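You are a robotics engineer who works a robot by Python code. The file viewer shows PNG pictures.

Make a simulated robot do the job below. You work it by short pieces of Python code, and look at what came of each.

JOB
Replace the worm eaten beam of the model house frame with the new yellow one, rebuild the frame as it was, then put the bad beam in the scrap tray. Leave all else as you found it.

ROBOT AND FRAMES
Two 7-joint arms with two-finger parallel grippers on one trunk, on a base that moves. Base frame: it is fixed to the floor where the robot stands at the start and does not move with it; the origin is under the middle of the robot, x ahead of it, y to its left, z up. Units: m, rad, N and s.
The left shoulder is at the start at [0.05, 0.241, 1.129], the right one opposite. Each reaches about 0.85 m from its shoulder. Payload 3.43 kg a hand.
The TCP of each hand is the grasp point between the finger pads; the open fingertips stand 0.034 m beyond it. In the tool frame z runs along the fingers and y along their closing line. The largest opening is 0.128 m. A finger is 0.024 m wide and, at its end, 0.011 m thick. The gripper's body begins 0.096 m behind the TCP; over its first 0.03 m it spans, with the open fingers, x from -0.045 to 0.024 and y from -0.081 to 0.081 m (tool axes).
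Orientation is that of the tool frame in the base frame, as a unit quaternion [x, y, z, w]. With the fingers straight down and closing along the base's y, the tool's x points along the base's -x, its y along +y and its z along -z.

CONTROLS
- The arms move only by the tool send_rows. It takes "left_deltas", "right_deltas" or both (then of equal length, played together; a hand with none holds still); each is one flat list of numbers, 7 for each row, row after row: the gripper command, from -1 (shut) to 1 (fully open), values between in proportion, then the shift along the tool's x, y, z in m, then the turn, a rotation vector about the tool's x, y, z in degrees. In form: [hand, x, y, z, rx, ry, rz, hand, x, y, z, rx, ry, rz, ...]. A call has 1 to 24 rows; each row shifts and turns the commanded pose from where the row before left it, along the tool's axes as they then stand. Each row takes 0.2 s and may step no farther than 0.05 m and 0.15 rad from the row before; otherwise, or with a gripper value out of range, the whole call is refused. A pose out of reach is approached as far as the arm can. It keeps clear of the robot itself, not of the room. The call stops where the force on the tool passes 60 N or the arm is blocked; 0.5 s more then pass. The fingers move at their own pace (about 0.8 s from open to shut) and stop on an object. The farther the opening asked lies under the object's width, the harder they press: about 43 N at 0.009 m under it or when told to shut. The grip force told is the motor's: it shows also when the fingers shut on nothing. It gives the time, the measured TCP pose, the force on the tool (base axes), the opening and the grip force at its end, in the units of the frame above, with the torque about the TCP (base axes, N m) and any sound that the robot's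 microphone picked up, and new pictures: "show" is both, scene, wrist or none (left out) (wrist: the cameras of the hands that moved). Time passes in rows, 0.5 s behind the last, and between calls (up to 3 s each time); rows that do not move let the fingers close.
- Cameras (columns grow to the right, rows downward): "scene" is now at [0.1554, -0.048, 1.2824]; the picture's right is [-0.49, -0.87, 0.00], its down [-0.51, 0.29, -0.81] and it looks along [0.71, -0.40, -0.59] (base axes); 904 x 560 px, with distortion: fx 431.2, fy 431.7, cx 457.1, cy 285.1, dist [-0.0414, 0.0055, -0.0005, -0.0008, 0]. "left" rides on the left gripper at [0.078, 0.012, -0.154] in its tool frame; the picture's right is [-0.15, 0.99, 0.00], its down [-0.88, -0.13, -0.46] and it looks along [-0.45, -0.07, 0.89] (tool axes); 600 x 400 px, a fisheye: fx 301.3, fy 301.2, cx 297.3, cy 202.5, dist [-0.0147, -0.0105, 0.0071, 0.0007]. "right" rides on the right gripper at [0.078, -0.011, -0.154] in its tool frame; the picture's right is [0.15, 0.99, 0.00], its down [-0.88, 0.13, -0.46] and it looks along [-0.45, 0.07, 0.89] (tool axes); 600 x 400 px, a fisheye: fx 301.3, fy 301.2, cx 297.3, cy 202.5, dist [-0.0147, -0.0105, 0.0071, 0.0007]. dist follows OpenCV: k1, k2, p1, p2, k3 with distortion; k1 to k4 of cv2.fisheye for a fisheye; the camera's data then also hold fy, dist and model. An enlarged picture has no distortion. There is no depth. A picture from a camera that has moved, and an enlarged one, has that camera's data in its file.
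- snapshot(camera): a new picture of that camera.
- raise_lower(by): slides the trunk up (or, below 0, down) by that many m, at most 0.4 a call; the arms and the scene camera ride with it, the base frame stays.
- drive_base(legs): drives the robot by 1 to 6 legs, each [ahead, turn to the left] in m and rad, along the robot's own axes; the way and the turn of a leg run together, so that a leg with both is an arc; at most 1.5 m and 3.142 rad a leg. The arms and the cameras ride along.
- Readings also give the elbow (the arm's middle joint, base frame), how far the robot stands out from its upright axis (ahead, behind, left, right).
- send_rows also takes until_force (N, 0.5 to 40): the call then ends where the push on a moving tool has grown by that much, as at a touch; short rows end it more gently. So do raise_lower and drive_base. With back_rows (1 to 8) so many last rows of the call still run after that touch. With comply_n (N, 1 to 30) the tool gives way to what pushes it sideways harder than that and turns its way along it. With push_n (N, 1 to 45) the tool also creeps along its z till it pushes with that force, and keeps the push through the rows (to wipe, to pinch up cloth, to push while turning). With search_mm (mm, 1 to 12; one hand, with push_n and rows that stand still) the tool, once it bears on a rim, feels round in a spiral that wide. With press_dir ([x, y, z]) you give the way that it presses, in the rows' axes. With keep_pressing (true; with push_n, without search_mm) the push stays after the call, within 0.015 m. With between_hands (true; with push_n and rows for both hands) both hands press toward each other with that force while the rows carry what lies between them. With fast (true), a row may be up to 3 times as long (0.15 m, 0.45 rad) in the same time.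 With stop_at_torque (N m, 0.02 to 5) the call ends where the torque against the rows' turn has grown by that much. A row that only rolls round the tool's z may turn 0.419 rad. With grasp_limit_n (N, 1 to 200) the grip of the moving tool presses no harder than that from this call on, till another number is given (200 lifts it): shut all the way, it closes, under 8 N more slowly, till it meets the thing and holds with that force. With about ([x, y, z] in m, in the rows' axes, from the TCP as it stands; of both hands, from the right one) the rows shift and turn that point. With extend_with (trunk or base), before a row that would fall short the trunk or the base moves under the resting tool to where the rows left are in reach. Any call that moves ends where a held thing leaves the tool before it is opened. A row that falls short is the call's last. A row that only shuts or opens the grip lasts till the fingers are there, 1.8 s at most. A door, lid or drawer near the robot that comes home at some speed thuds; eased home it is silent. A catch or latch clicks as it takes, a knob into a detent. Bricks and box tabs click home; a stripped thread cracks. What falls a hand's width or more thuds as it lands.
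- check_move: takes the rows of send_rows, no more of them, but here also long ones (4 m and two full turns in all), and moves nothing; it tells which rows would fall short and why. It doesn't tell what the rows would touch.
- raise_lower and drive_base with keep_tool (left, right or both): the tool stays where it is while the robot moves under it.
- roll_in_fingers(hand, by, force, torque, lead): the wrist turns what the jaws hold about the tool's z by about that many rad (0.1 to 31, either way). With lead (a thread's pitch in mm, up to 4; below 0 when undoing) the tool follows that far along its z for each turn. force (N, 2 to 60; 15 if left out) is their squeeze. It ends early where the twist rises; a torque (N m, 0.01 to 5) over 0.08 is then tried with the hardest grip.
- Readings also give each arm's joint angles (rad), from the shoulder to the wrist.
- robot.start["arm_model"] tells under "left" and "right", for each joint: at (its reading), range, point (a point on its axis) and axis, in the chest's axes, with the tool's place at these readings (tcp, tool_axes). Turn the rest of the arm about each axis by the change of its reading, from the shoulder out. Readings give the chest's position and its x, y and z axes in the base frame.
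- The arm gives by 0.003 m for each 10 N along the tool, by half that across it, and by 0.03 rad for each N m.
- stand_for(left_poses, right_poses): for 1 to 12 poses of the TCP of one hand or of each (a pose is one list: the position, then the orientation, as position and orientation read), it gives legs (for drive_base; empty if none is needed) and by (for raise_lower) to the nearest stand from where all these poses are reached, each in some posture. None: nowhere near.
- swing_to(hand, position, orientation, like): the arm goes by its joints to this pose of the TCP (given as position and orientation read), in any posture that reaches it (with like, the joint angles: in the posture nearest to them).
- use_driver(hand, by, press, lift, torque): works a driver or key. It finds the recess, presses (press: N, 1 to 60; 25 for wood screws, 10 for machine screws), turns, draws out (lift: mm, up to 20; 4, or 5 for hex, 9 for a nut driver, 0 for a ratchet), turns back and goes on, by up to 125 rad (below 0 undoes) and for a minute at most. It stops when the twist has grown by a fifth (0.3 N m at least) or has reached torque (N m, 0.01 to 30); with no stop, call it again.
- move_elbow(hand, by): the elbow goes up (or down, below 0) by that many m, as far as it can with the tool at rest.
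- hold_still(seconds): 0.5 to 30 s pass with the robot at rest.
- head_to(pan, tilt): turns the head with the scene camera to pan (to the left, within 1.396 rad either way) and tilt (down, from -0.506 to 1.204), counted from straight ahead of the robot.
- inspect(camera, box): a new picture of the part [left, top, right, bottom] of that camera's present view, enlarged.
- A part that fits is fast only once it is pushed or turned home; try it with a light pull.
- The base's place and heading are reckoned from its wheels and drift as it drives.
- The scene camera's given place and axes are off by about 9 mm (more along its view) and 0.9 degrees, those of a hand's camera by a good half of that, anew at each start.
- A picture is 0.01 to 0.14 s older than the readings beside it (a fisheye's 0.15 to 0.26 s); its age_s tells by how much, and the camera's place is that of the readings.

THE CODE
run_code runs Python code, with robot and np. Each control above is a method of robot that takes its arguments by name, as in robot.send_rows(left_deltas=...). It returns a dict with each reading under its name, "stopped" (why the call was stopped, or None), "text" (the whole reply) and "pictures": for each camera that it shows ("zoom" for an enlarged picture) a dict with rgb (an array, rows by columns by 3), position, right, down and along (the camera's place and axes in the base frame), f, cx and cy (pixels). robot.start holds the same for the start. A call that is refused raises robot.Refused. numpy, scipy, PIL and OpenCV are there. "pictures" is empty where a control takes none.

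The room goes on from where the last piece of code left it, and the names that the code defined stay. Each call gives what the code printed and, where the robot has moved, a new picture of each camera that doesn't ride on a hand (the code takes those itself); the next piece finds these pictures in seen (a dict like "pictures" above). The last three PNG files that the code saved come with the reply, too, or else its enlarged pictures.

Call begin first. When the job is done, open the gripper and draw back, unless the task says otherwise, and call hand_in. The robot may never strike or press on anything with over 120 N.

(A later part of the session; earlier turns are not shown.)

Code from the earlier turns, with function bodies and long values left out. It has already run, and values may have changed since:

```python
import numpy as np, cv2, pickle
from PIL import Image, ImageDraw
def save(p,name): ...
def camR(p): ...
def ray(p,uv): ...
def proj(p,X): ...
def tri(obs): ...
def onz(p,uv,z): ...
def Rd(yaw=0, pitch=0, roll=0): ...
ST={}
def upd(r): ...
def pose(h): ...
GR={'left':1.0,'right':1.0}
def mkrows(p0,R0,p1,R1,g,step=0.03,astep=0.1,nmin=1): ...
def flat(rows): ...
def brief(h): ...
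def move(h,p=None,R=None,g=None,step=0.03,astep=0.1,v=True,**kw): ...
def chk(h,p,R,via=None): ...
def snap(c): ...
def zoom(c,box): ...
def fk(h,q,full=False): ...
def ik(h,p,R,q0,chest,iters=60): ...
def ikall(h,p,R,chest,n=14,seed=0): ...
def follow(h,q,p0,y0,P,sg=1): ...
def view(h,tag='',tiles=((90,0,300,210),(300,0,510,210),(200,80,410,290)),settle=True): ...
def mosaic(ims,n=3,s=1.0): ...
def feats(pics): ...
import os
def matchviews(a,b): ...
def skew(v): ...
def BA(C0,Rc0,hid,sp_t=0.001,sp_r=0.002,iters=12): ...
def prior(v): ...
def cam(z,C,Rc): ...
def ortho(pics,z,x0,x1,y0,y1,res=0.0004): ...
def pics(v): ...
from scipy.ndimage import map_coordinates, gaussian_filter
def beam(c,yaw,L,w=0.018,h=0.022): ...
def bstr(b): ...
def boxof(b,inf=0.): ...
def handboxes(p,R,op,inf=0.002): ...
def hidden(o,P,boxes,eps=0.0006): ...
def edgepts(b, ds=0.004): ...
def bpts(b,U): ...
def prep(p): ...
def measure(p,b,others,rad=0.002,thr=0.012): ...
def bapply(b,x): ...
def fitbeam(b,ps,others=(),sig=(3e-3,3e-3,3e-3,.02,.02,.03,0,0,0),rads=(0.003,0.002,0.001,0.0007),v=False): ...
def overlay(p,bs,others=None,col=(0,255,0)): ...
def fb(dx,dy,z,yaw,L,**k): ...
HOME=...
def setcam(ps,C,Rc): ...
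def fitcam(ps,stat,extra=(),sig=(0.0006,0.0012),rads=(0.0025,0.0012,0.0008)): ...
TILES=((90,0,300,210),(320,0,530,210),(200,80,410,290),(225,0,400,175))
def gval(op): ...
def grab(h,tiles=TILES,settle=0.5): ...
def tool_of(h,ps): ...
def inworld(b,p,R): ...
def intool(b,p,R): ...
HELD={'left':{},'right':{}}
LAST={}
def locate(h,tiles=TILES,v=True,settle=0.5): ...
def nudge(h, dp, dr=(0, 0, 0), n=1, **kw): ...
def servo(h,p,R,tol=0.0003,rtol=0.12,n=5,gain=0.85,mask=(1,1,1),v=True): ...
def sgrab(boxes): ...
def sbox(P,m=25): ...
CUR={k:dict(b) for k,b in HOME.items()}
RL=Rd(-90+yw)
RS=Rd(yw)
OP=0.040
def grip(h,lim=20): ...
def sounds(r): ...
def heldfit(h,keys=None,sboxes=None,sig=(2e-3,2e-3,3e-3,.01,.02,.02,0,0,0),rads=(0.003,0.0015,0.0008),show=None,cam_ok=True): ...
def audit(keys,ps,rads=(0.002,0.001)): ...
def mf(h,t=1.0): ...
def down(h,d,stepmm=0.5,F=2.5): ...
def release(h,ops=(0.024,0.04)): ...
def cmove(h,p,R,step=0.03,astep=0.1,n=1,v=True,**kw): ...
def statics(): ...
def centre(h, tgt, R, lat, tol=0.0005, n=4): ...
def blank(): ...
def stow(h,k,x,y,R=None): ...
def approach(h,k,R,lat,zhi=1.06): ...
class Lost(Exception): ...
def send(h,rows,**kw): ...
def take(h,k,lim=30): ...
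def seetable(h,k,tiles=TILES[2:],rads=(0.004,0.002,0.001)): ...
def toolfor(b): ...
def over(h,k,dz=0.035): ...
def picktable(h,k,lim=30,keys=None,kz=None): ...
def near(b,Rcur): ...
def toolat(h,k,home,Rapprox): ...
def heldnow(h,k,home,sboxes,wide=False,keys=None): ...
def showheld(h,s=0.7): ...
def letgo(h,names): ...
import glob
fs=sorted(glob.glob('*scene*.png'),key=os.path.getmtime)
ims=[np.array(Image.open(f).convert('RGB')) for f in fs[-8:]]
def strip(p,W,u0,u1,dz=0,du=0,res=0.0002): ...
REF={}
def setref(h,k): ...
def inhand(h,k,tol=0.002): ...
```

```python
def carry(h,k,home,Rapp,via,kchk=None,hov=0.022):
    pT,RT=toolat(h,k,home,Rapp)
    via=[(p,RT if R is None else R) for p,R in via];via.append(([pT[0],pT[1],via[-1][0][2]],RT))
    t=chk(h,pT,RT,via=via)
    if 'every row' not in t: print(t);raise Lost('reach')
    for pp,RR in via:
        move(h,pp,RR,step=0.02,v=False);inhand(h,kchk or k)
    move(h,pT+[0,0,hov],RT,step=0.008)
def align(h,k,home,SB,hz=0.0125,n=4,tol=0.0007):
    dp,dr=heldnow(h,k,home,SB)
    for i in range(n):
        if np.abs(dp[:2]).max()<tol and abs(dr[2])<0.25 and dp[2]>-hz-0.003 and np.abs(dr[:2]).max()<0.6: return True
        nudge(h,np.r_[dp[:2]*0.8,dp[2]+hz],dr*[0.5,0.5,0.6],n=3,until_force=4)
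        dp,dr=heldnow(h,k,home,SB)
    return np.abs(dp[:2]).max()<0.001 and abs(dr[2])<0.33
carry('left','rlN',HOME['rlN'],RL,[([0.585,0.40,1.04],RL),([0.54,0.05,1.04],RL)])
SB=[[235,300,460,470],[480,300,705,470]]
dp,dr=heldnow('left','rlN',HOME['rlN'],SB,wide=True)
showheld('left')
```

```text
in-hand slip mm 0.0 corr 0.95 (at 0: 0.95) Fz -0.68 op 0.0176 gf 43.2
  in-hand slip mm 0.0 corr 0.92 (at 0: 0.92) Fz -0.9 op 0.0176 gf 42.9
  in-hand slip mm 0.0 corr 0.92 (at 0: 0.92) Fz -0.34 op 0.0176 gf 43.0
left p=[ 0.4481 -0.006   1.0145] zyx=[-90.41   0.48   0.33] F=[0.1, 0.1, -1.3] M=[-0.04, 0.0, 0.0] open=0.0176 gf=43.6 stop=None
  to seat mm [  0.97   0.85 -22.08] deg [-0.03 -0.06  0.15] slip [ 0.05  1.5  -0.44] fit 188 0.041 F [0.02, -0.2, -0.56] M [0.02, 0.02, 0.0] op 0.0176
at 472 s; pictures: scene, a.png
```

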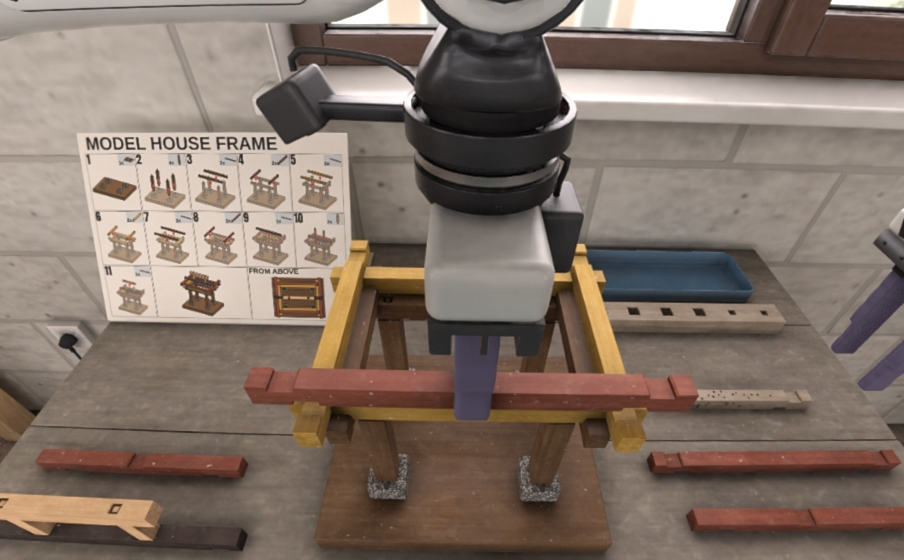

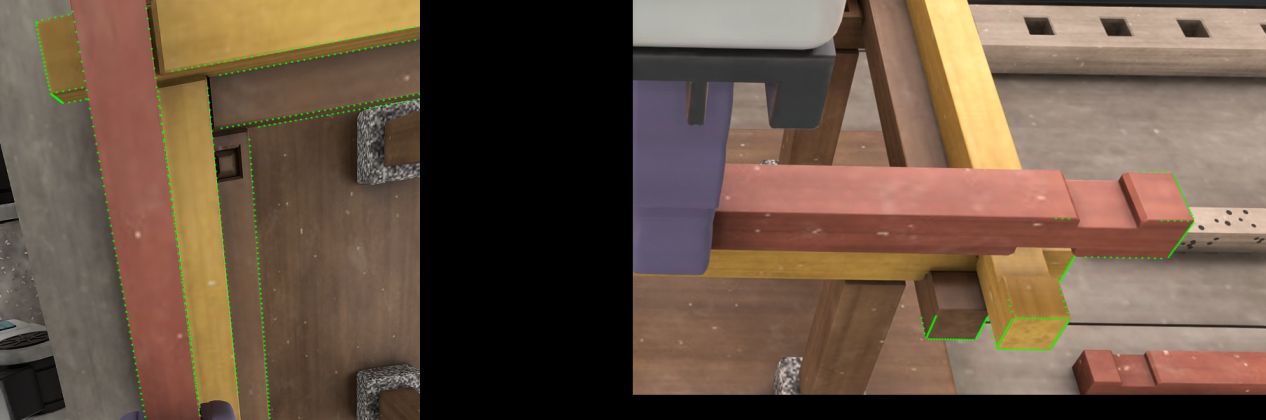

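```python
def handboxes(p,R,op,inf=0.002):
    B=[]
    for s in(-1,1):
        B.append((p+R@[0,s*(op/2+0.0055),0.012],R,np.array([0.012,0.0055,0.022])+inf*0.6))
        B.append((p+R@[0,s*(op/2+0.011),-0.053],R,np.array([0.013,0.011,0.043])+inf*0.6))
    B.append((p+R@[0,0,-0.128],R,np.array([0.024,0.076,0.032])+inf))
    B.append((p+R@[-0.033,0,-0.14],R,np.array([0.012,0.03,0.03])+inf))
    return B
ok=align('left','rlN',HOME['rlN'],SB);print(ok)
showheld('left')
```

```text
to seat mm [  0.79   0.85 -21.85] deg [-0.17 -0.1   0.06] slip [ 0.09 -0.06 -0.37] fit 274 0.064 F [-0.15, 0.03, -0.93] M [-0.01, 0.01, 0.01] op 0.0176
  to seat mm [  0.83  -0.11 -10.78] deg [-0.23  0.39  0.03] slip [ 0.   -0.01 -0.02] fit 259 0.056 F [-0.08, -0.15, -0.92] M [0.01, 0.03, -0.03] op 0.0176
  to seat mm [  0.76  -0.1  -13.34] deg [0.08 0.2  0.09] slip [-0.01 -0.02 -0.03] fit 256 0.058 F [0.0, -0.19, -0.57] M [-0.02, -0.01, -0.03] op 0.0176
  to seat mm [ -0.27  -0.03 -11.87] deg [0.03 0.2  0.07] slip [-0.01 -0.02 -0.01] fit 258 0.052 F [0.0, -0.01, -0.9] M [0.01, -0.01, -0.01] op 0.0176
True
at 477 s; pictures: scene, a.png
```

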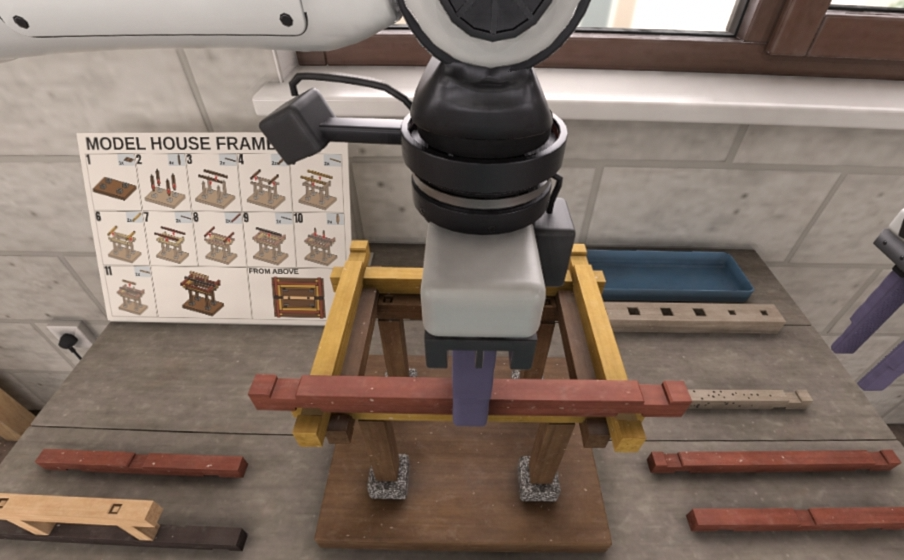

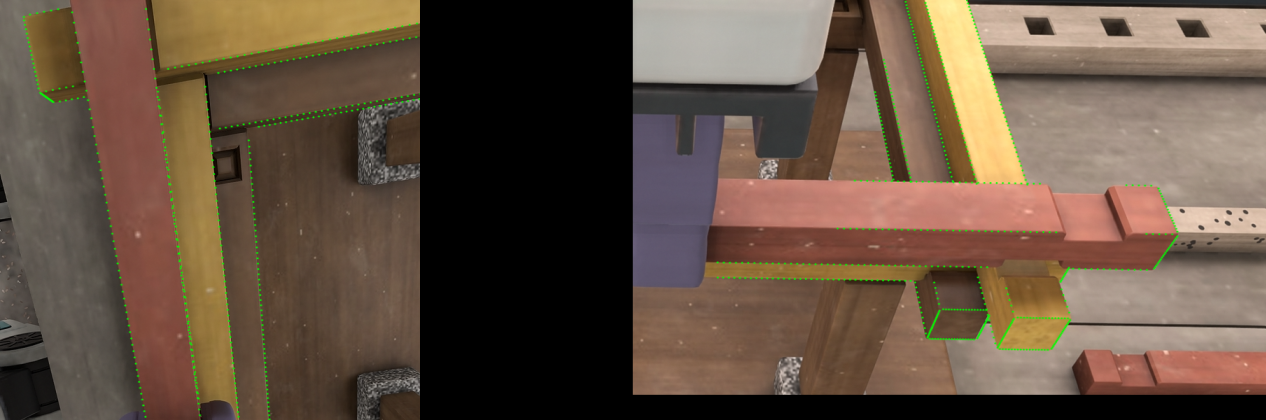

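```python
def seat(h,k,SB,names=None,home=None):
    home=home or HOME[k]
    r=down(h,0.0145,stepmm=0.61,F=3.0)
    dp,dr=heldnow(h,k,home,SB);showheld(h)
    if dp[2]<-0.001 or np.abs(dp[:2]).max()>0.0015: print('NOT SEATED');return False
    letgo(h,names or {k:k});return True
def clear(h,keys,SB,up=0.04):
    nudge(h,[0,0,0.03],n=5);GR[h]=gval(OP);nudge(h,[0,0,up],n=3)
    locate(h);SZ=sgrab(SB);print(fitcam(SZ,statics())[2]);audit(keys,SZ+LAST[h][0]);save(mosaic(SZ[-2:],2,0.7),'a.png')
if seat('left','rlN',SB): clear('left',['rlN','ysL','ysR'],SB)
```

```text
STOPPED stopped in row 24 (left hand): the force on the tool changed by as much as was asked; the commanded pose now lies on the row's line, as far along as the tool got
left p=[ 0.4499 -0.0038  0.9928] zyx=[-90.49   0.24   0.08] F=[0.0, -1.1, 0.4] M=[0.07, 0.03, 0.0] open=0.0176 gf=42.7 stop=stopped in row 24 (left hand): the force on the tool changed by as much as was asked; the commanded pose now lies on the row's line, as far along as the tool got []
  to seat mm [ 0.06 -0.17 -0.17] deg [0.01 0.16 0.1 ] slip [-0.09  0.04  0.19] fit 259 0.05 F [0.22, -0.01, -0.01] M [0.02, -0.03, 0.04] op 0.0176
left p=[ 0.4499 -0.0038  0.9928] zyx=[-90.49   0.24   0.08] F=[0.4, 0.0, -0.5] M=[0.02, -0.01, 0.0] open=0.0362 gf=0.1 stop=None
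loc left [ 449.58   -5.3  1061.82] [-90.4    0.07  -0.28] {'n': 776, 'med': 0.106, 'dx': array([ 0.01,  0.04, -0.5 ,  0.  , -0.01,  0.08])} F [0.08, 0.05, -0.12] M [-0.02, 0.03, 0.0]
{'n': 698, 'med': 0.08, 'dx': array([-0.3 ,  0.08, -0.12, -0.02, -0.01,  0.05])}
rlN off mm [-0.02  0.17  0.04] deg [-0.05 -0.04 -0.07] {'n': 363, 'med': 0.064, 'sd': array([0.14, 0.05, 0.09, 0.24, 0.09, 0.04])}
ysL off mm [ 0.15 -0.1   0.19] deg [ 0.28 -0.03 -0.01] {'n': 259, 'med': 0.042, 'sd': array([0.1 , 0.05, 0.2 , 0.3 , 0.1 , 0.04])}
ysR off mm [-0.08 -0.15  0.08] deg [-0.31  0.03 -0.16] {'n': 158, 'med': 0.036, 'sd': array([0.12, 0.3 , 0.66, 0.33, 0.37, 0.16])}
at 488 s; pictures: scene, a.png
```

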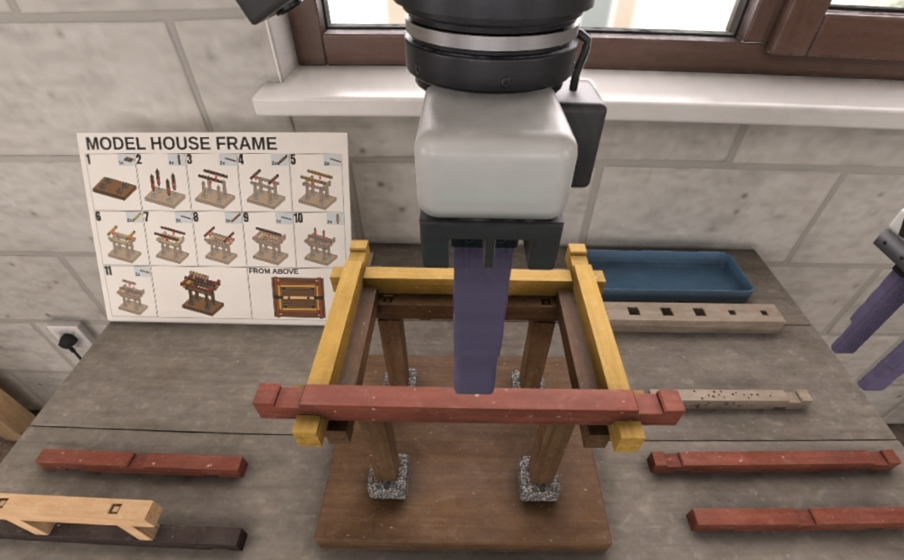

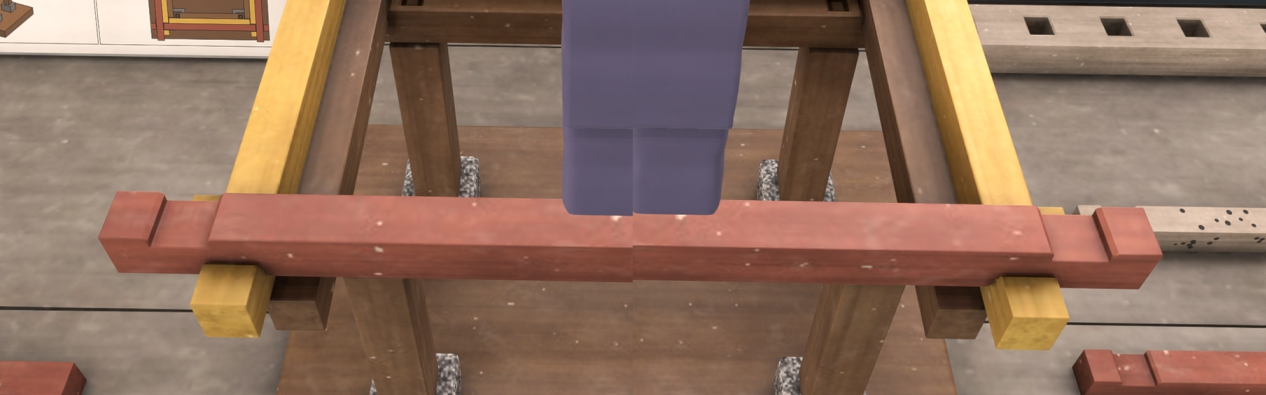

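```python
move('left',[0.54,0.40,1.05],RL,v=False)
move('left',[0.52,0.40,0.90],RL)
b,pt,Rt=over('right','rlF')
picktable('right','rlF',lim=200)
setref('right','rlF');inhand('right','rlF')
blank()
```

```text
left p=[0.5212 0.3983 0.9005] zyx=[-89.92  -0.08  -0.24] F=[-0.2, -0.4, -0.4] M=[0.03, -0.02, -0.02] open=0.0395 gf=0.0 stop=None
right p=[ 0.5097 -0.3988  0.7886] zyx=[-90.16   0.08  -0.08] F=[0.4, -0.1, 0.5] M=[0.0, 0.0, -0.03] open=0.0397 gf=0.1 stop=None
  see rlF c=[ 511.8 -400.5  739.7] yaw=89.90 pitch=0.01 roll=0.17 L=319.6 w=17.8 h=21.6 {'n': 74, 'med': 0.026, 'sd': array([3.  , 0.11, 0.7 , 0.11, 0.11, 0.06])}
right p=[ 0.5101 -0.4021  0.7558] zyx=[-90.16   0.08  -0.08] F=[0.5, 0.0, 0.4] M=[0.01, -0.03, -0.02] open=0.0397 gf=0.0 stop=None
  see rlF c=[ 512.6 -400.5  739.7] yaw=89.90 pitch=0.01 roll=0.17 L=319.6 w=17.8 h=21.6 {'n': 64, 'med': 0.029, 'sd': array([3.  , 0.13, 0.7 , 0.11, 0.11, 0.08])}
  err [ 1.45  0.45 -1.69] [ 0.15 -0.07  0.1 ]
  see rlF c=[ 512.  -400.5  739.7] yaw=89.88 pitch=0.01 roll=0.17 L=319.6 w=17.8 h=21.6 {'n': 64, 'med': 0.033, 'sd': array([3.  , 0.12, 0.7 , 0.11, 0.11, 0.08])}
  err [-0.13  0.46 -0.01] [-0.51 -0.09  0.07]
  see rlF c=[ 512.5 -400.5  739.7] yaw=89.91 pitch=0.01 roll=0.17 L=319.6 w=17.8 h=21.6 {'n': 64, 'med': 0.031, 'sd': array([3.  , 0.12, 0.7 , 0.11, 0.11, 0.08])}
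  err [-1.22  0.66  0.42] [ 0.05 -0.06  0.05]
  see rlF c=[ 512.6 -400.5  739.7] yaw=89.91 pitch=0.01 roll=0.17 L=319.6 w=17.8 h=21.6 {'n': 63, 'med': 0.034, 'sd': array([3.  , 0.12, 0.7 , 0.11, 0.11, 0.08])}
  err [-0.24 -0.92  0.09] [ 0.1  -0.08  0.04]
right p=[ 0.5127 -0.3995  0.7548] zyx=[-90.16  -0.08  -0.08] F=[1.5, 1.4, 2.0] M=[0.05, -0.02, -0.01] open=0.0173 gf=42.8 stop=None mean [0.89, 0.42, 1.35]
  see rlF c=[ 513.4 -400.5  739.7] yaw=89.84 pitch=0.01 roll=0.17 L=319.6 w=17.8 h=21.6 {'n': 54, 'med': 0.028, 'sd': array([3.  , 0.13, 0.7 , 0.11, 0.11, 0.08])}
  in hand rlF c=[-0.8  0.7 16.3] yaw=0.04 pitch=0.08 roll=-179.78 L=319.6 w=17.8 h=21.6
[ 0.01  0.23 -0.84] right p=[ 0.512  -0.4006  0.7668] zyx=[-90.16   0.08  -0.08] F=[1.0, 0.0, -0.8] M=[-0.01, -0.01, 0.03] open=0.0173 gf=43.2 stop=None
[-0.02 -0.12 -0.56] right p=[ 0.5131 -0.3997  0.7972] zyx=[-90.16   0.08  -0.08] F=[0.6, -0.4, 0.2] M=[0.0, 0.04, 0.0] open=0.0173 gf=42.8 stop=None
  in-hand slip mm 0.0 corr 0.98 (at 0: 0.98) Fz -0.87 op 0.0173 gf 42.9
at 510 s; pictures: scene, z.png
```

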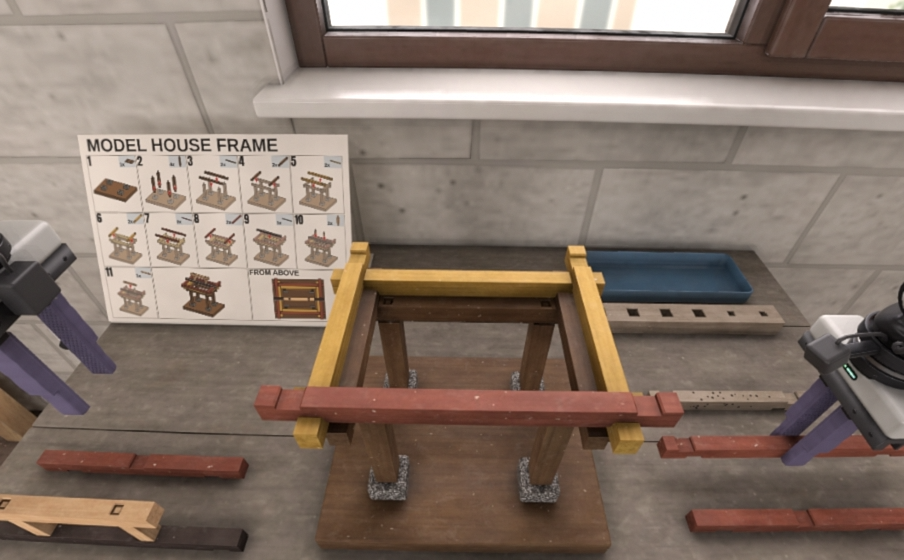

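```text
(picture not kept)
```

```python
carry('right','rlF',HOME['rlF'],RL,[([0.54,-0.40,1.045],RL),([0.60,-0.10,1.045],RL)])
SB=[[290,200,460,330],[480,200,650,330],[235,215,705,470]]
dp,dr=heldnow('right','rlF',HOME['rlF'],SB,wide=True)
showheld('right')
```

```text
in-hand slip mm 0.0 corr 0.71 (at 0: 0.71) Fz -0.42 op 0.0173 gf 42.7
  in-hand slip mm 0.0 corr 0.73 (at 0: 0.73) Fz -0.78 op 0.0173 gf 43.6
  in-hand slip mm 0.0 corr 0.61 (at 0: 0.61) Fz -0.72 op 0.0173 gf 43.1
right p=[ 0.6301 -0.0038  1.0164] zyx=[-90.32  -0.32  -0.16] F=[-0.4, -0.5, -1.4] M=[-0.01, 0.0, -0.01] open=0.0173 gf=42.8 stop=None
  to seat mm [ -1.4   -1.2  -24.41] deg [0.26 0.03 0.05] slip [-0.42  0.03  1.02] fit 497 0.062 F [0.33, 0.15, -0.59] M [0.01, -0.03, -0.01] op 0.0173
at 521 s; pictures: scene, a.png
```

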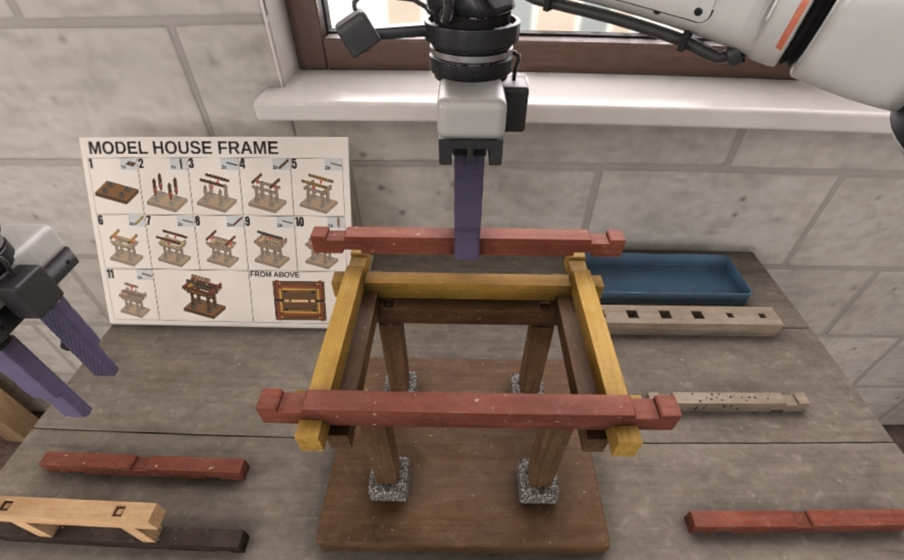

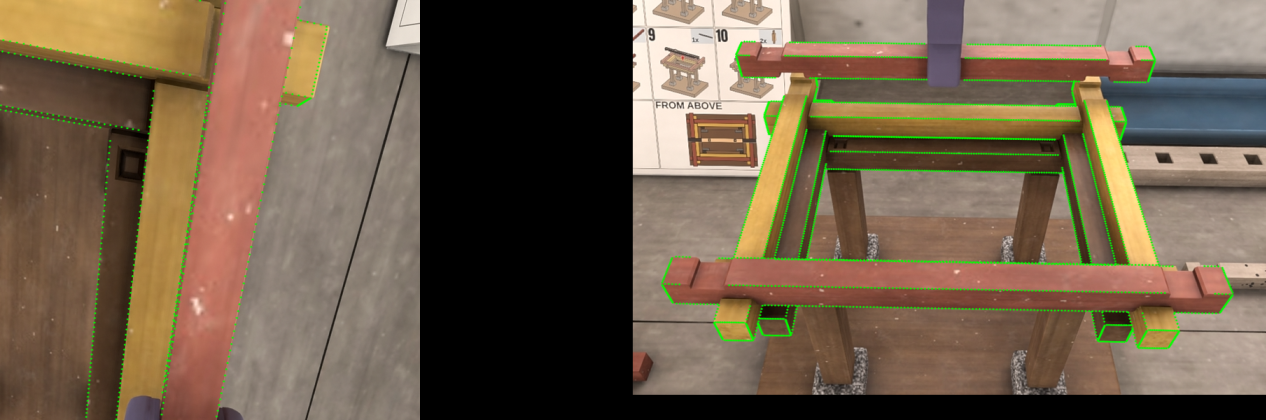

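```python
SB=[[290,200,650,330],[235,215,705,470]]
ok=align('right','rlF',HOME['rlF'],SB);print(ok)
blank()
```

```text
to seat mm [ -1.36  -1.32 -24.56] deg [0.25 0.09 0.03] slip [ 0.02 -0.06 -0.02] fit 497 0.058 F [0.24, 0.07, -0.71] M [0.01, 0.01, 0.03] op 0.0173
  to seat mm [  0.41  -0.04 -13.71] deg [0.24 0.12 0.03] slip [ 0.04 -0.06  0.04] fit 496 0.051 F [-0.47, -0.25, -0.94] M [-0.04, 0.0, 0.0] op 0.0173
True
at 523 s; pictures: scene, z.png
```

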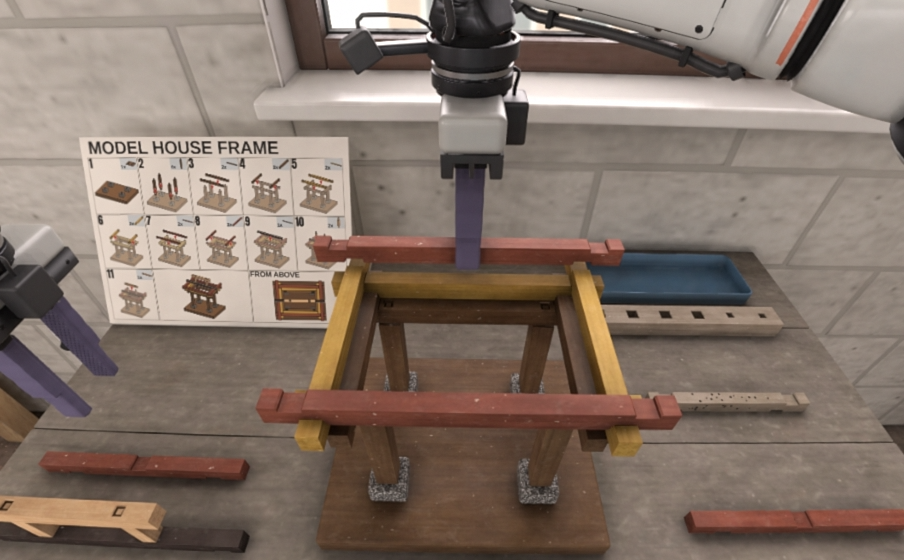

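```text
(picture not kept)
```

```python
def seat(h,k,SB,names=None,home=None,d=0.016):
    home=home or HOME[k]
    r=down(h,d,stepmm=d*1e3/24,F=3.0)
    dp,dr=heldnow(h,k,home,SB);showheld(h)
    if dp[2]<-0.001 or np.abs(dp[:2]).max()>0.0015: print('NOT SEATED');return False
    letgo(h,names or {k:k});return True
if seat('right','rlF',SB): clear('right',['rlF','rlN','ysL','ysR'],SB)
```

```text
STOPPED stopped in row 22 (right hand): the force on the tool changed by as much as was asked; the commanded pose now lies on the row's line, as far along as the tool got
right p=[ 0.6285 -0.005   0.9908] zyx=[-90.32  -0.32  -0.  ] F=[1.0, -1.3, 0.1] M=[0.06, 0.02, -0.02] open=0.0173 gf=43.1 stop=stopped in row 22 (right hand): the force on the tool changed by as much as was asked; the commanded pose now lies on the row's line, as far along as the tool got []
  to seat mm [0.31 0.39 0.15] deg [0.05 0.13 0.06] slip [ 0.01 -0.34  0.32] fit 496 0.082 F [0.31, -0.45, 0.43] M [0.08, -0.02, -0.04] op 0.0173
right p=[ 0.6285 -0.0049  0.9908] zyx=[-90.32  -0.32  -0.  ] F=[0.4, 0.0, -0.1] M=[-0.01, 0.0, -0.02] open=0.0363 gf=0.1 stop=None
loc right [ 628.39   -3.9  1060.62] [-90.2   -0.02   0.32] {'n': 780, 'med': 0.137, 'dx': array([-0.22,  0.88,  0.98,  0.01,  0.04,  0.05])} F [0.23, 0.47, 0.19] M [0.05, 0.03, 0.0]
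{'n': 1912, 'med': 0.149, 'dx': array([-0.05, -0.2 ,  0.28,  0.04,  0.02,  0.04])}
rlF off mm [-0.08 -0.4  -0.1 ] deg [0.01 0.   0.  ] {'n': 570, 'med': 0.097, 'sd': array([0.11, 0.07, 0.07, 0.24, 0.06, 0.05])}
rlN off mm [ 0.01  0.18 -0.06] deg [0.02 0.41 0.03] {'n': 380, 'med': 0.069, 'sd': array([0.14, 0.04, 0.05, 0.2 , 0.04, 0.03])}
ysL off mm [ 0.05 -0.01 -0.23] deg [ 0.56  0.13 -0.07] {'n': 384, 'med': 0.06, 'sd': array([0.12, 0.07, 0.24, 0.22, 0.16, 0.05])}
ysR off mm [ 0.03 -0.03  0.25] deg [-0.56 -0.02 -0.09] {'n': 274, 'med': 0.057, 'sd': array([0.16, 0.15, 0.34, 0.25, 0.12, 0.06])}
at 533 s; pictures: scene, a.png
```

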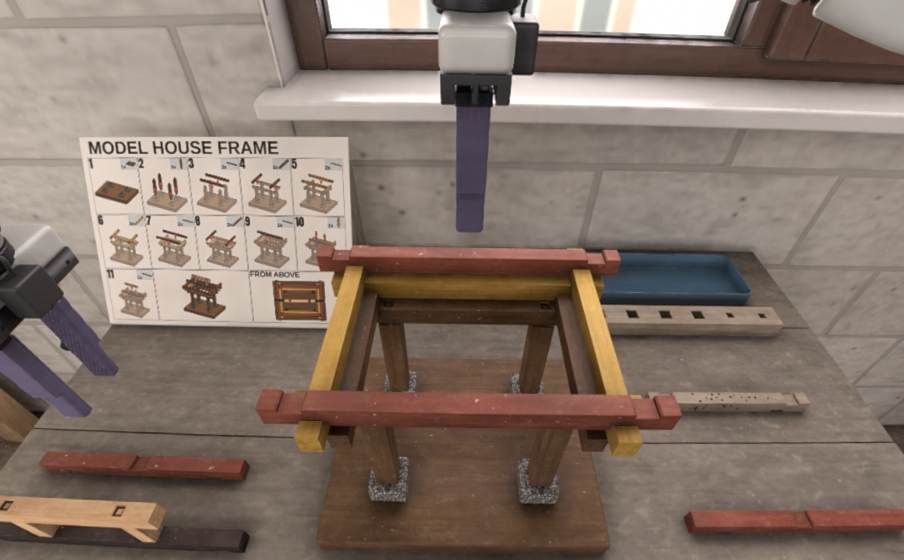

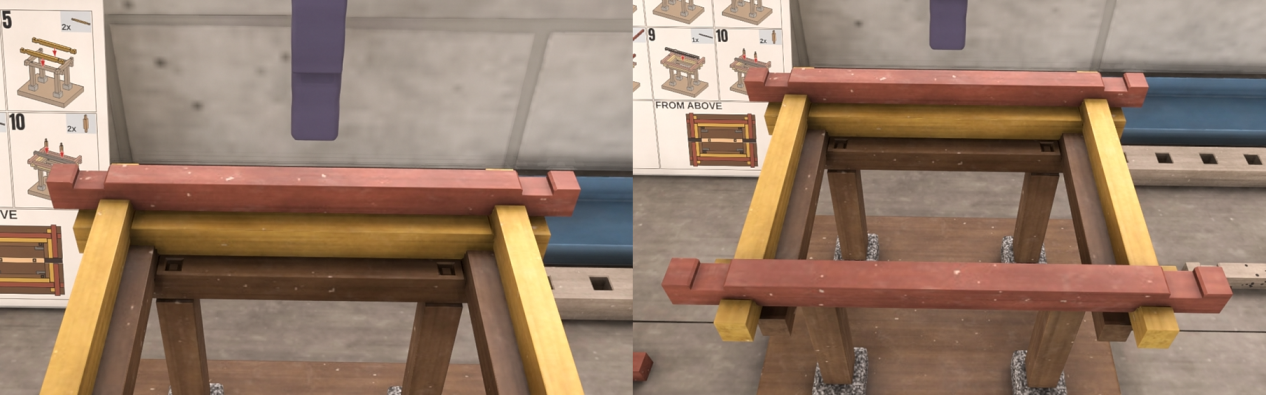

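```python
for k in('rsR','rsL','bad'): CUR[k]['c'][2]=0.7406
move('right',[0.54,-0.40,1.05],RL,v=False)
move('right',[0.46,-0.40,0.88],RL)
b,pt,Rt=over('right','rsR')
picktable('right','rsR',lim=200)
setref('right','rsR');inhand('right','rsR')
blank()
```

```text
right p=[ 0.4554 -0.4009  0.8802] zyx=[-90.24   0.    -0.16] F=[0.3, -0.1, 0.4] M=[-0.01, -0.01, -0.01] open=0.0396 gf=0.0 stop=None
right p=[ 0.4434 -0.3947  0.7899] zyx=[-90.65  -0.16  -0.16] F=[-0.2, -0.4, -0.6] M=[0.04, 0.01, 0.02] open=0.0396 gf=0.0 stop=None
  see rsR c=[ 441.7 -396.7  740.6] yaw=-90.62 pitch=-0.01 roll=0.08 L=259.6 w=17.8 h=21.6 {'n': 69, 'med': 0.016, 'sd': array([0.33, 0.1 , 0.7 , 0.11, 0.11, 0.06])}
right p=[ 0.4436 -0.3983  0.7561] zyx=[-90.65  -0.16  -0.16] F=[-0.1, 0.0, 1.1] M=[-0.01, -0.02, 0.0] open=0.0396 gf=0.2 stop=None
  see rsR c=[ 442.5 -396.7  740.6] yaw=-90.52 pitch=-0.01 roll=0.08 L=259.6 w=17.8 h=21.6 {'n': 57, 'med': 0.015, 'sd': array([3.  , 0.12, 0.7 , 0.11, 0.11, 0.08])}
  err [-1.3   0.82 -0.75] [0.18 0.21 0.15]
  see rsR c=[ 442.5 -396.7  740.6] yaw=-90.55 pitch=-0.01 roll=0.08 L=259.6 w=17.8 h=21.6 {'n': 56, 'med': 0.017, 'sd': array([3.  , 0.13, 0.7 , 0.11, 0.11, 0.08])}
  err [-0.31  1.28  0.86] [ 0.14 -0.22 -0.35]
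right p=[ 0.4421 -0.3986  0.7542] zyx=[-90.16   0.24  -0.08] F=[0.7, 0.6, -0.8] M=[-0.04, 0.0, 0.02] open=0.0177 gf=43.2 stop=None mean [0.04, -0.02, 0.01]
  see rsR c=[ 443.2 -396.7  740.6] yaw=-90.44 pitch=-0.01 roll=0.08 L=259.6 w=17.8 h=21.6 {'n': 54, 'med': 0.02, 'sd': array([3.  , 0.13, 0.7 , 0.11, 0.11, 0.08])}
  in hand rsR c=[ 1.3  0.5 14.1] yaw=-179.76 pitch=-0.13 roll=-179.71 L=259.6 w=17.8 h=21.6
[ 0.14  0.   -0.63] right p=[ 0.4428 -0.3978  0.7675] zyx=[-90.16   0.24  -0.08] F=[-0.6, -0.1, -0.5] M=[0.0, 0.02, -0.03] open=0.0177 gf=43.3 stop=None
[-0.09  0.38 -0.67] right p=[ 0.4434 -0.3976  0.7979] zyx=[-90.16   0.24  -0.08] F=[0.6, 0.0, -0.6] M=[0.01, 0.0, -0.03] open=0.0177 gf=43.2 stop=None
  in-hand slip mm 0.0 corr 0.96 (at 0: 0.96) Fz -0.47 op 0.0177 gf 43.2
at 552 s; pictures: scene, z.png
```

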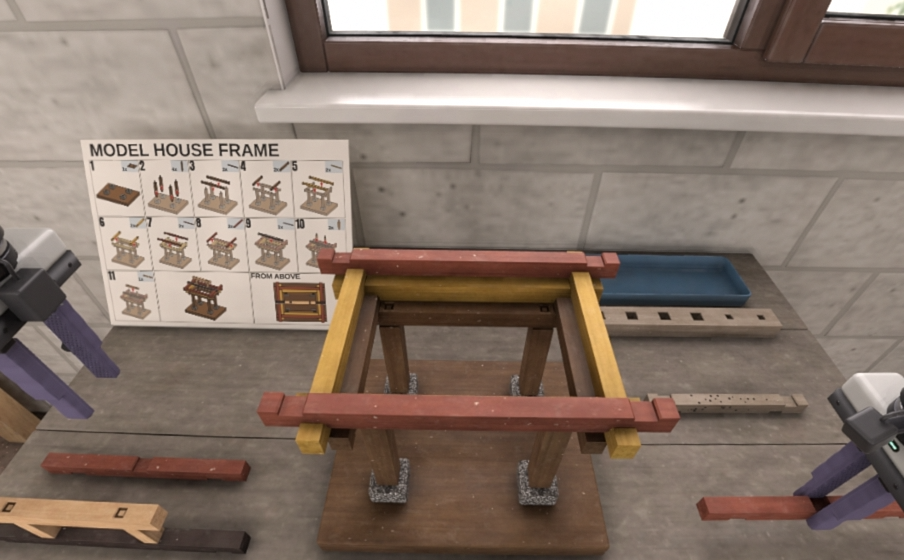

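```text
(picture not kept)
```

```python
carry('right','rsR',HOME['rsR'],RS,[([0.52,-0.38,1.055],RL),([0.54,-0.28,1.055],None)])
SB=[[540,190,720,470],[235,200,720,475]]
dp,dr=heldnow('right','rsR',HOME['rsR'],SB,wide=True)
showheld('right')
```

```text
in-hand slip mm 0.0 corr 0.64 (at 0: 0.64) Fz -0.38 op 0.0177 gf 43.2
  in-hand slip mm -7.0 corr 0.15 (at 0: 0.11) Fz -0.75 op 0.0177 gf 43.0
Traceback (most recent call last):
  File "code74", line 2, in <module>
    carry('right','rsR',HOME['rsR'],RS,[([0.52,-0.38,1.055],RL),([0.54,-0.28,1.055],None)])
    ~~~~~^^^^^^^^^^^^^^^^^^^^^^^^^^^^^^^^^^^^^^^^^^^^^^^^^^^^^^^^^^^^^^^^^^^^^^^^^^^^^^^^^^
  File "code66", line 8, in carry
    move(h,pp,RR,step=0.02,v=False);inhand(h,kchk or k)
                                    ~~~~~~^^^^^^^^^^^^^
  File "code65", line 20, in inhand
    save(mosaic([p0,ps[0]],2),'a.png');raise Lost('slip')
                                       ^^^^^^^^^^^^^^^^^^
Lost: slip
at 560 s; pictures: scene, a.png
```

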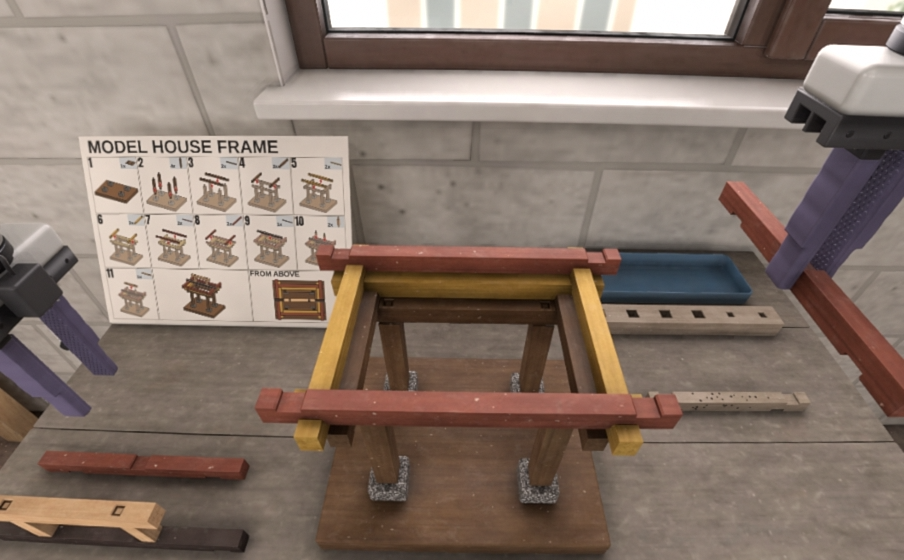

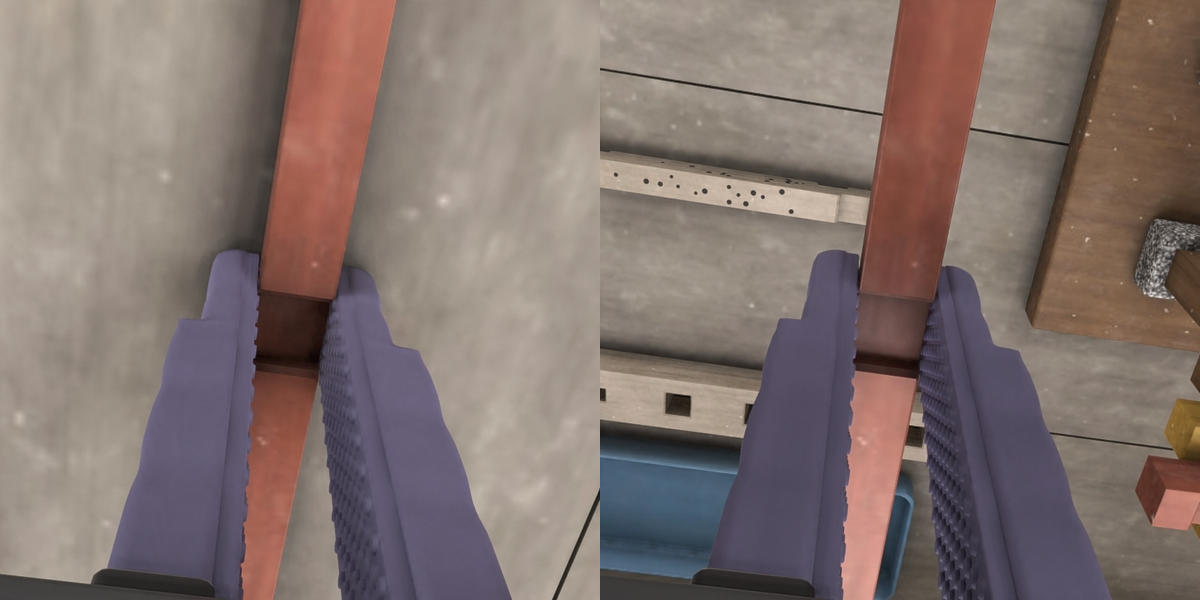

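```python
def strip(p,W,u0,u1,dz=0,du=0,res=0.0002):
    us=np.arange(u0,u1,res)+du;vs=np.arange(-0.0045,0.00451,res);UU,VV=np.meshgrid(us,vs,indexing='ij')
    P=W['c']+np.stack([UU.ravel(),VV.ravel(),np.full(UU.size,dz)],1)@W['R'].T
    uv=proj(p,P).reshape(UU.shape+(2,)).astype(np.float32)
    g=np.log(cv2.remap(p['rgb'],uv[...,0],uv[...,1],cv2.INTER_LINEAR).astype(np.float32).sum(2)+30)
    g=gaussian_filter(g,1.5)-gaussian_filter(g,6);g=g-g.mean(0);return np.clip(g,-0.05,0.05)
inhand('right','rsR')
carry('right','rsR',HOME['rsR'],RS,[([0.54,-0.20,1.055],None)])
SB=[[540,190,720,470],[235,200,720,475]]
dp,dr=heldnow('right','rsR',HOME['rsR'],SB,wide=True)
showheld('right')
```

```text
in-hand slip mm 0.0 corr 0.72 (at 0: 0.72) Fz -0.57 op 0.0177 gf 43.6
  in-hand slip mm 0.0 corr 0.74 (at 0: 0.74) Fz -0.63 op 0.0177 gf 42.9
  in-hand slip mm 0.0 corr 0.75 (at 0: 0.75) Fz -0.62 op 0.0177 gf 43.1
right p=[ 0.5384 -0.1407  1.0247] zyx=[-0.46 -0.11 -0.34] F=[-0.6, 0.3, -0.8] M=[-0.02, 0.02, -0.01] open=0.0177 gf=42.7 stop=None
  to seat mm [ -1.23   1.21 -22.13] deg [0.42 0.04 0.26] slip [ 1.55 -0.04  0.38] fit 396 0.066 F [-0.34, -0.14, -0.56] M [-0.05, 0.01, -0.01] op 0.0177
at 566 s; pictures: scene, a.png
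```

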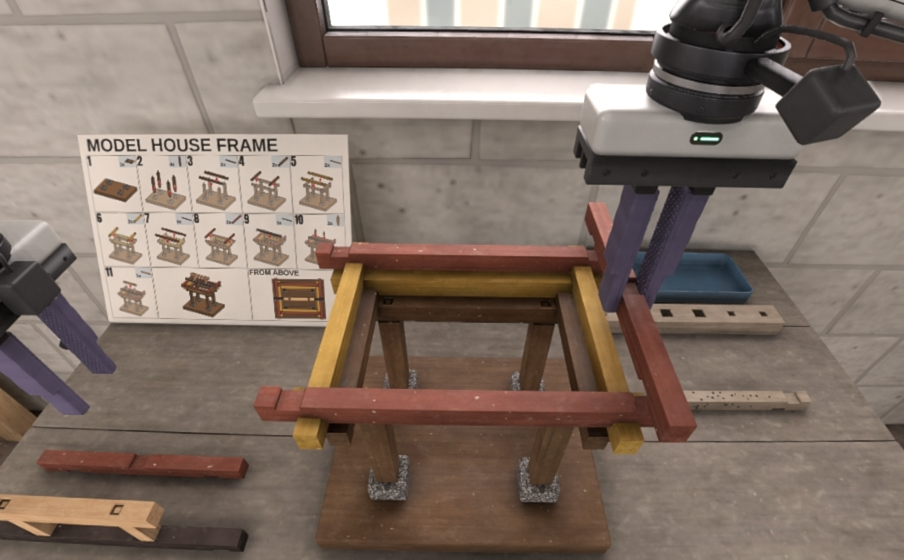

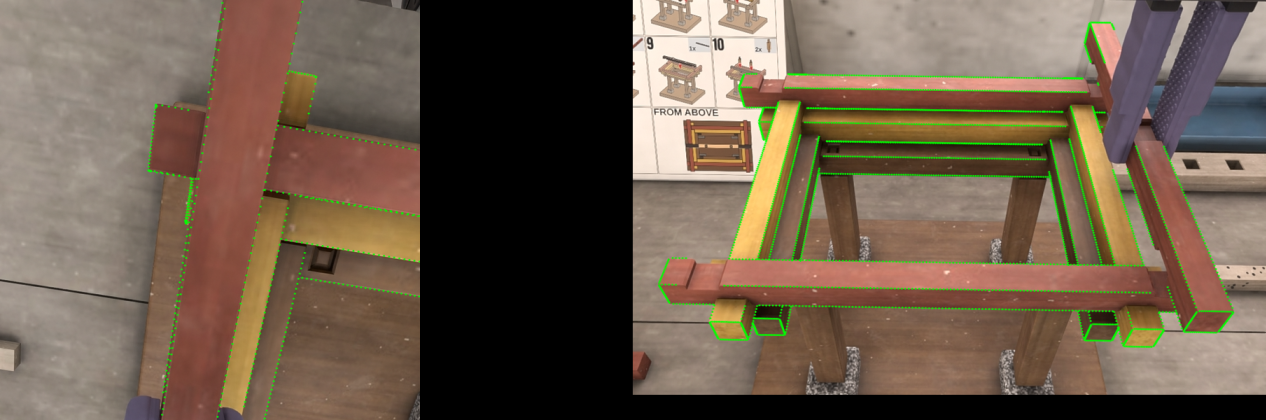

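```python
ok=align('right','rsR',HOME['rsR'],SB);print(ok)
blank()
```

```text
to seat mm [ -1.24   1.11 -22.35] deg [0.64 0.07 0.24] slip [-0.01  0.    0.04] fit 393 0.061 F [-0.04, 0.08, -0.45] M [0.01, -0.01, 0.0] op 0.0177
  to seat mm [  0.     0.25 -13.57] deg [0.29 0.09 0.2 ] slip [ 0.03 -0.03  0.31] fit 391 0.06 F [-0.33, -0.08, -1.08] M [-0.01, 0.01, -0.02] op 0.0177
True
at 569 s; pictures: scene, z.png
```

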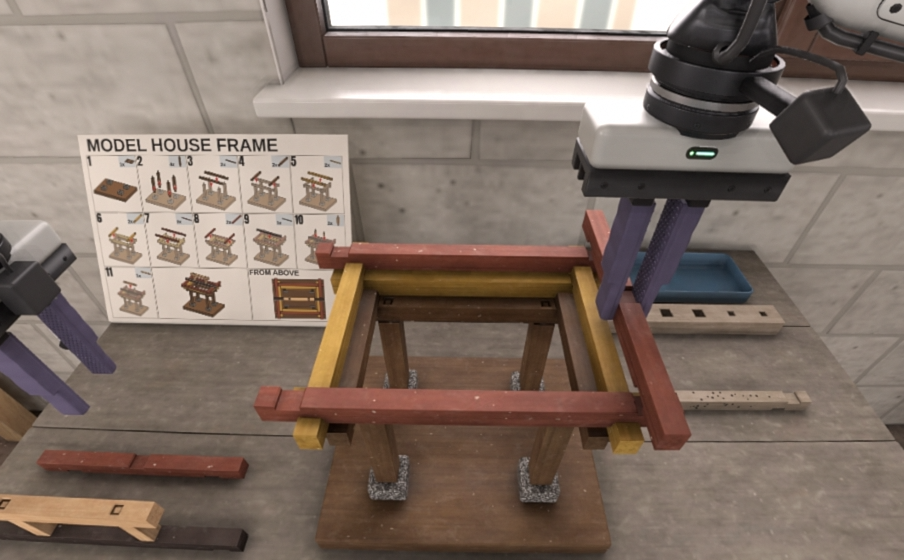

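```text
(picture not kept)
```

```python
if seat('right','rsR',SB): clear('right',['rsR','rlF','rlN','ysR'],SB)
```

```text
STOPPED stopped in row 21 (right hand): the force on the tool changed by as much as was asked; the commanded pose now lies on the row's line, as far along as the tool got
right p=[ 0.538 -0.141  1.002] zyx=[-0.34 -0.    0.11] F=[0.1, 0.1, 0.7] M=[-0.01, 0.04, 0.0] open=0.0177 gf=43.0 stop=stopped in row 21 (right hand): the force on the tool changed by as much as was asked; the commanded pose now lies on the row's line, as far along as the tool got []
  to seat mm [-0.14  0.69  0.05] deg [ 0.32 -0.09  0.19] slip [ 0.06  0.02 -0.39] fit 380 0.054 F [0.37, 0.39, 0.53] M [0.0, 0.04, 0.02] op 0.0177
right p=[ 0.5379 -0.141   1.002 ] zyx=[-0.34 -0.    0.11] F=[-0.6, -0.1, -0.3] M=[0.0, 0.01, 0.01] open=0.0354 gf=0.0 stop=None
loc right [ 536.57 -141.09 1071.55] [-0.4  -0.17  0.07] {'n': 828, 'med': 0.15, 'dx': array([-0.39,  0.82, -0.14,  0.03, -0.01, -0.08])} F [0.01, 0.41, 0.05] M [0.0, 0.0, -0.02]
{'n': 2106, 'med': 0.148, 'dx': array([-0.23,  0.08, -0.24,  0.03, -0.03,  0.01])}
rsR off mm [ 0.21 -0.57 -0.1 ] deg [-0.47  0.01 -0.17] {'n': 515, 'med': 0.058, 'sd': array([0.09, 0.05, 0.11, 0.19, 0.05, 0.02])}
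rlF off mm [ 0.03 -0.52 -0.09] deg [ 0.02 -0.27  0.05] {'n': 370, 'med': 0.05, 'sd': array([0.5 , 0.47, 0.39, 0.24, 0.21, 0.24])}
rlN off mm [-0.02 -0.24 -0.01] deg [ 0.11 -0.17  0.09] {'n': 440, 'med': 0.054, 'sd': array([0.14, 0.05, 0.09, 0.21, 0.08, 0.04])}
ysR off mm [-0.21 -0.   -0.07] deg [-0.35  0.02 -0.16] {'n': 326, 'med': 0.053, 'sd': array([0.1 , 0.05, 0.13, 0.25, 0.11, 0.05])}
at 579 s; pictures: scene, a.png
```

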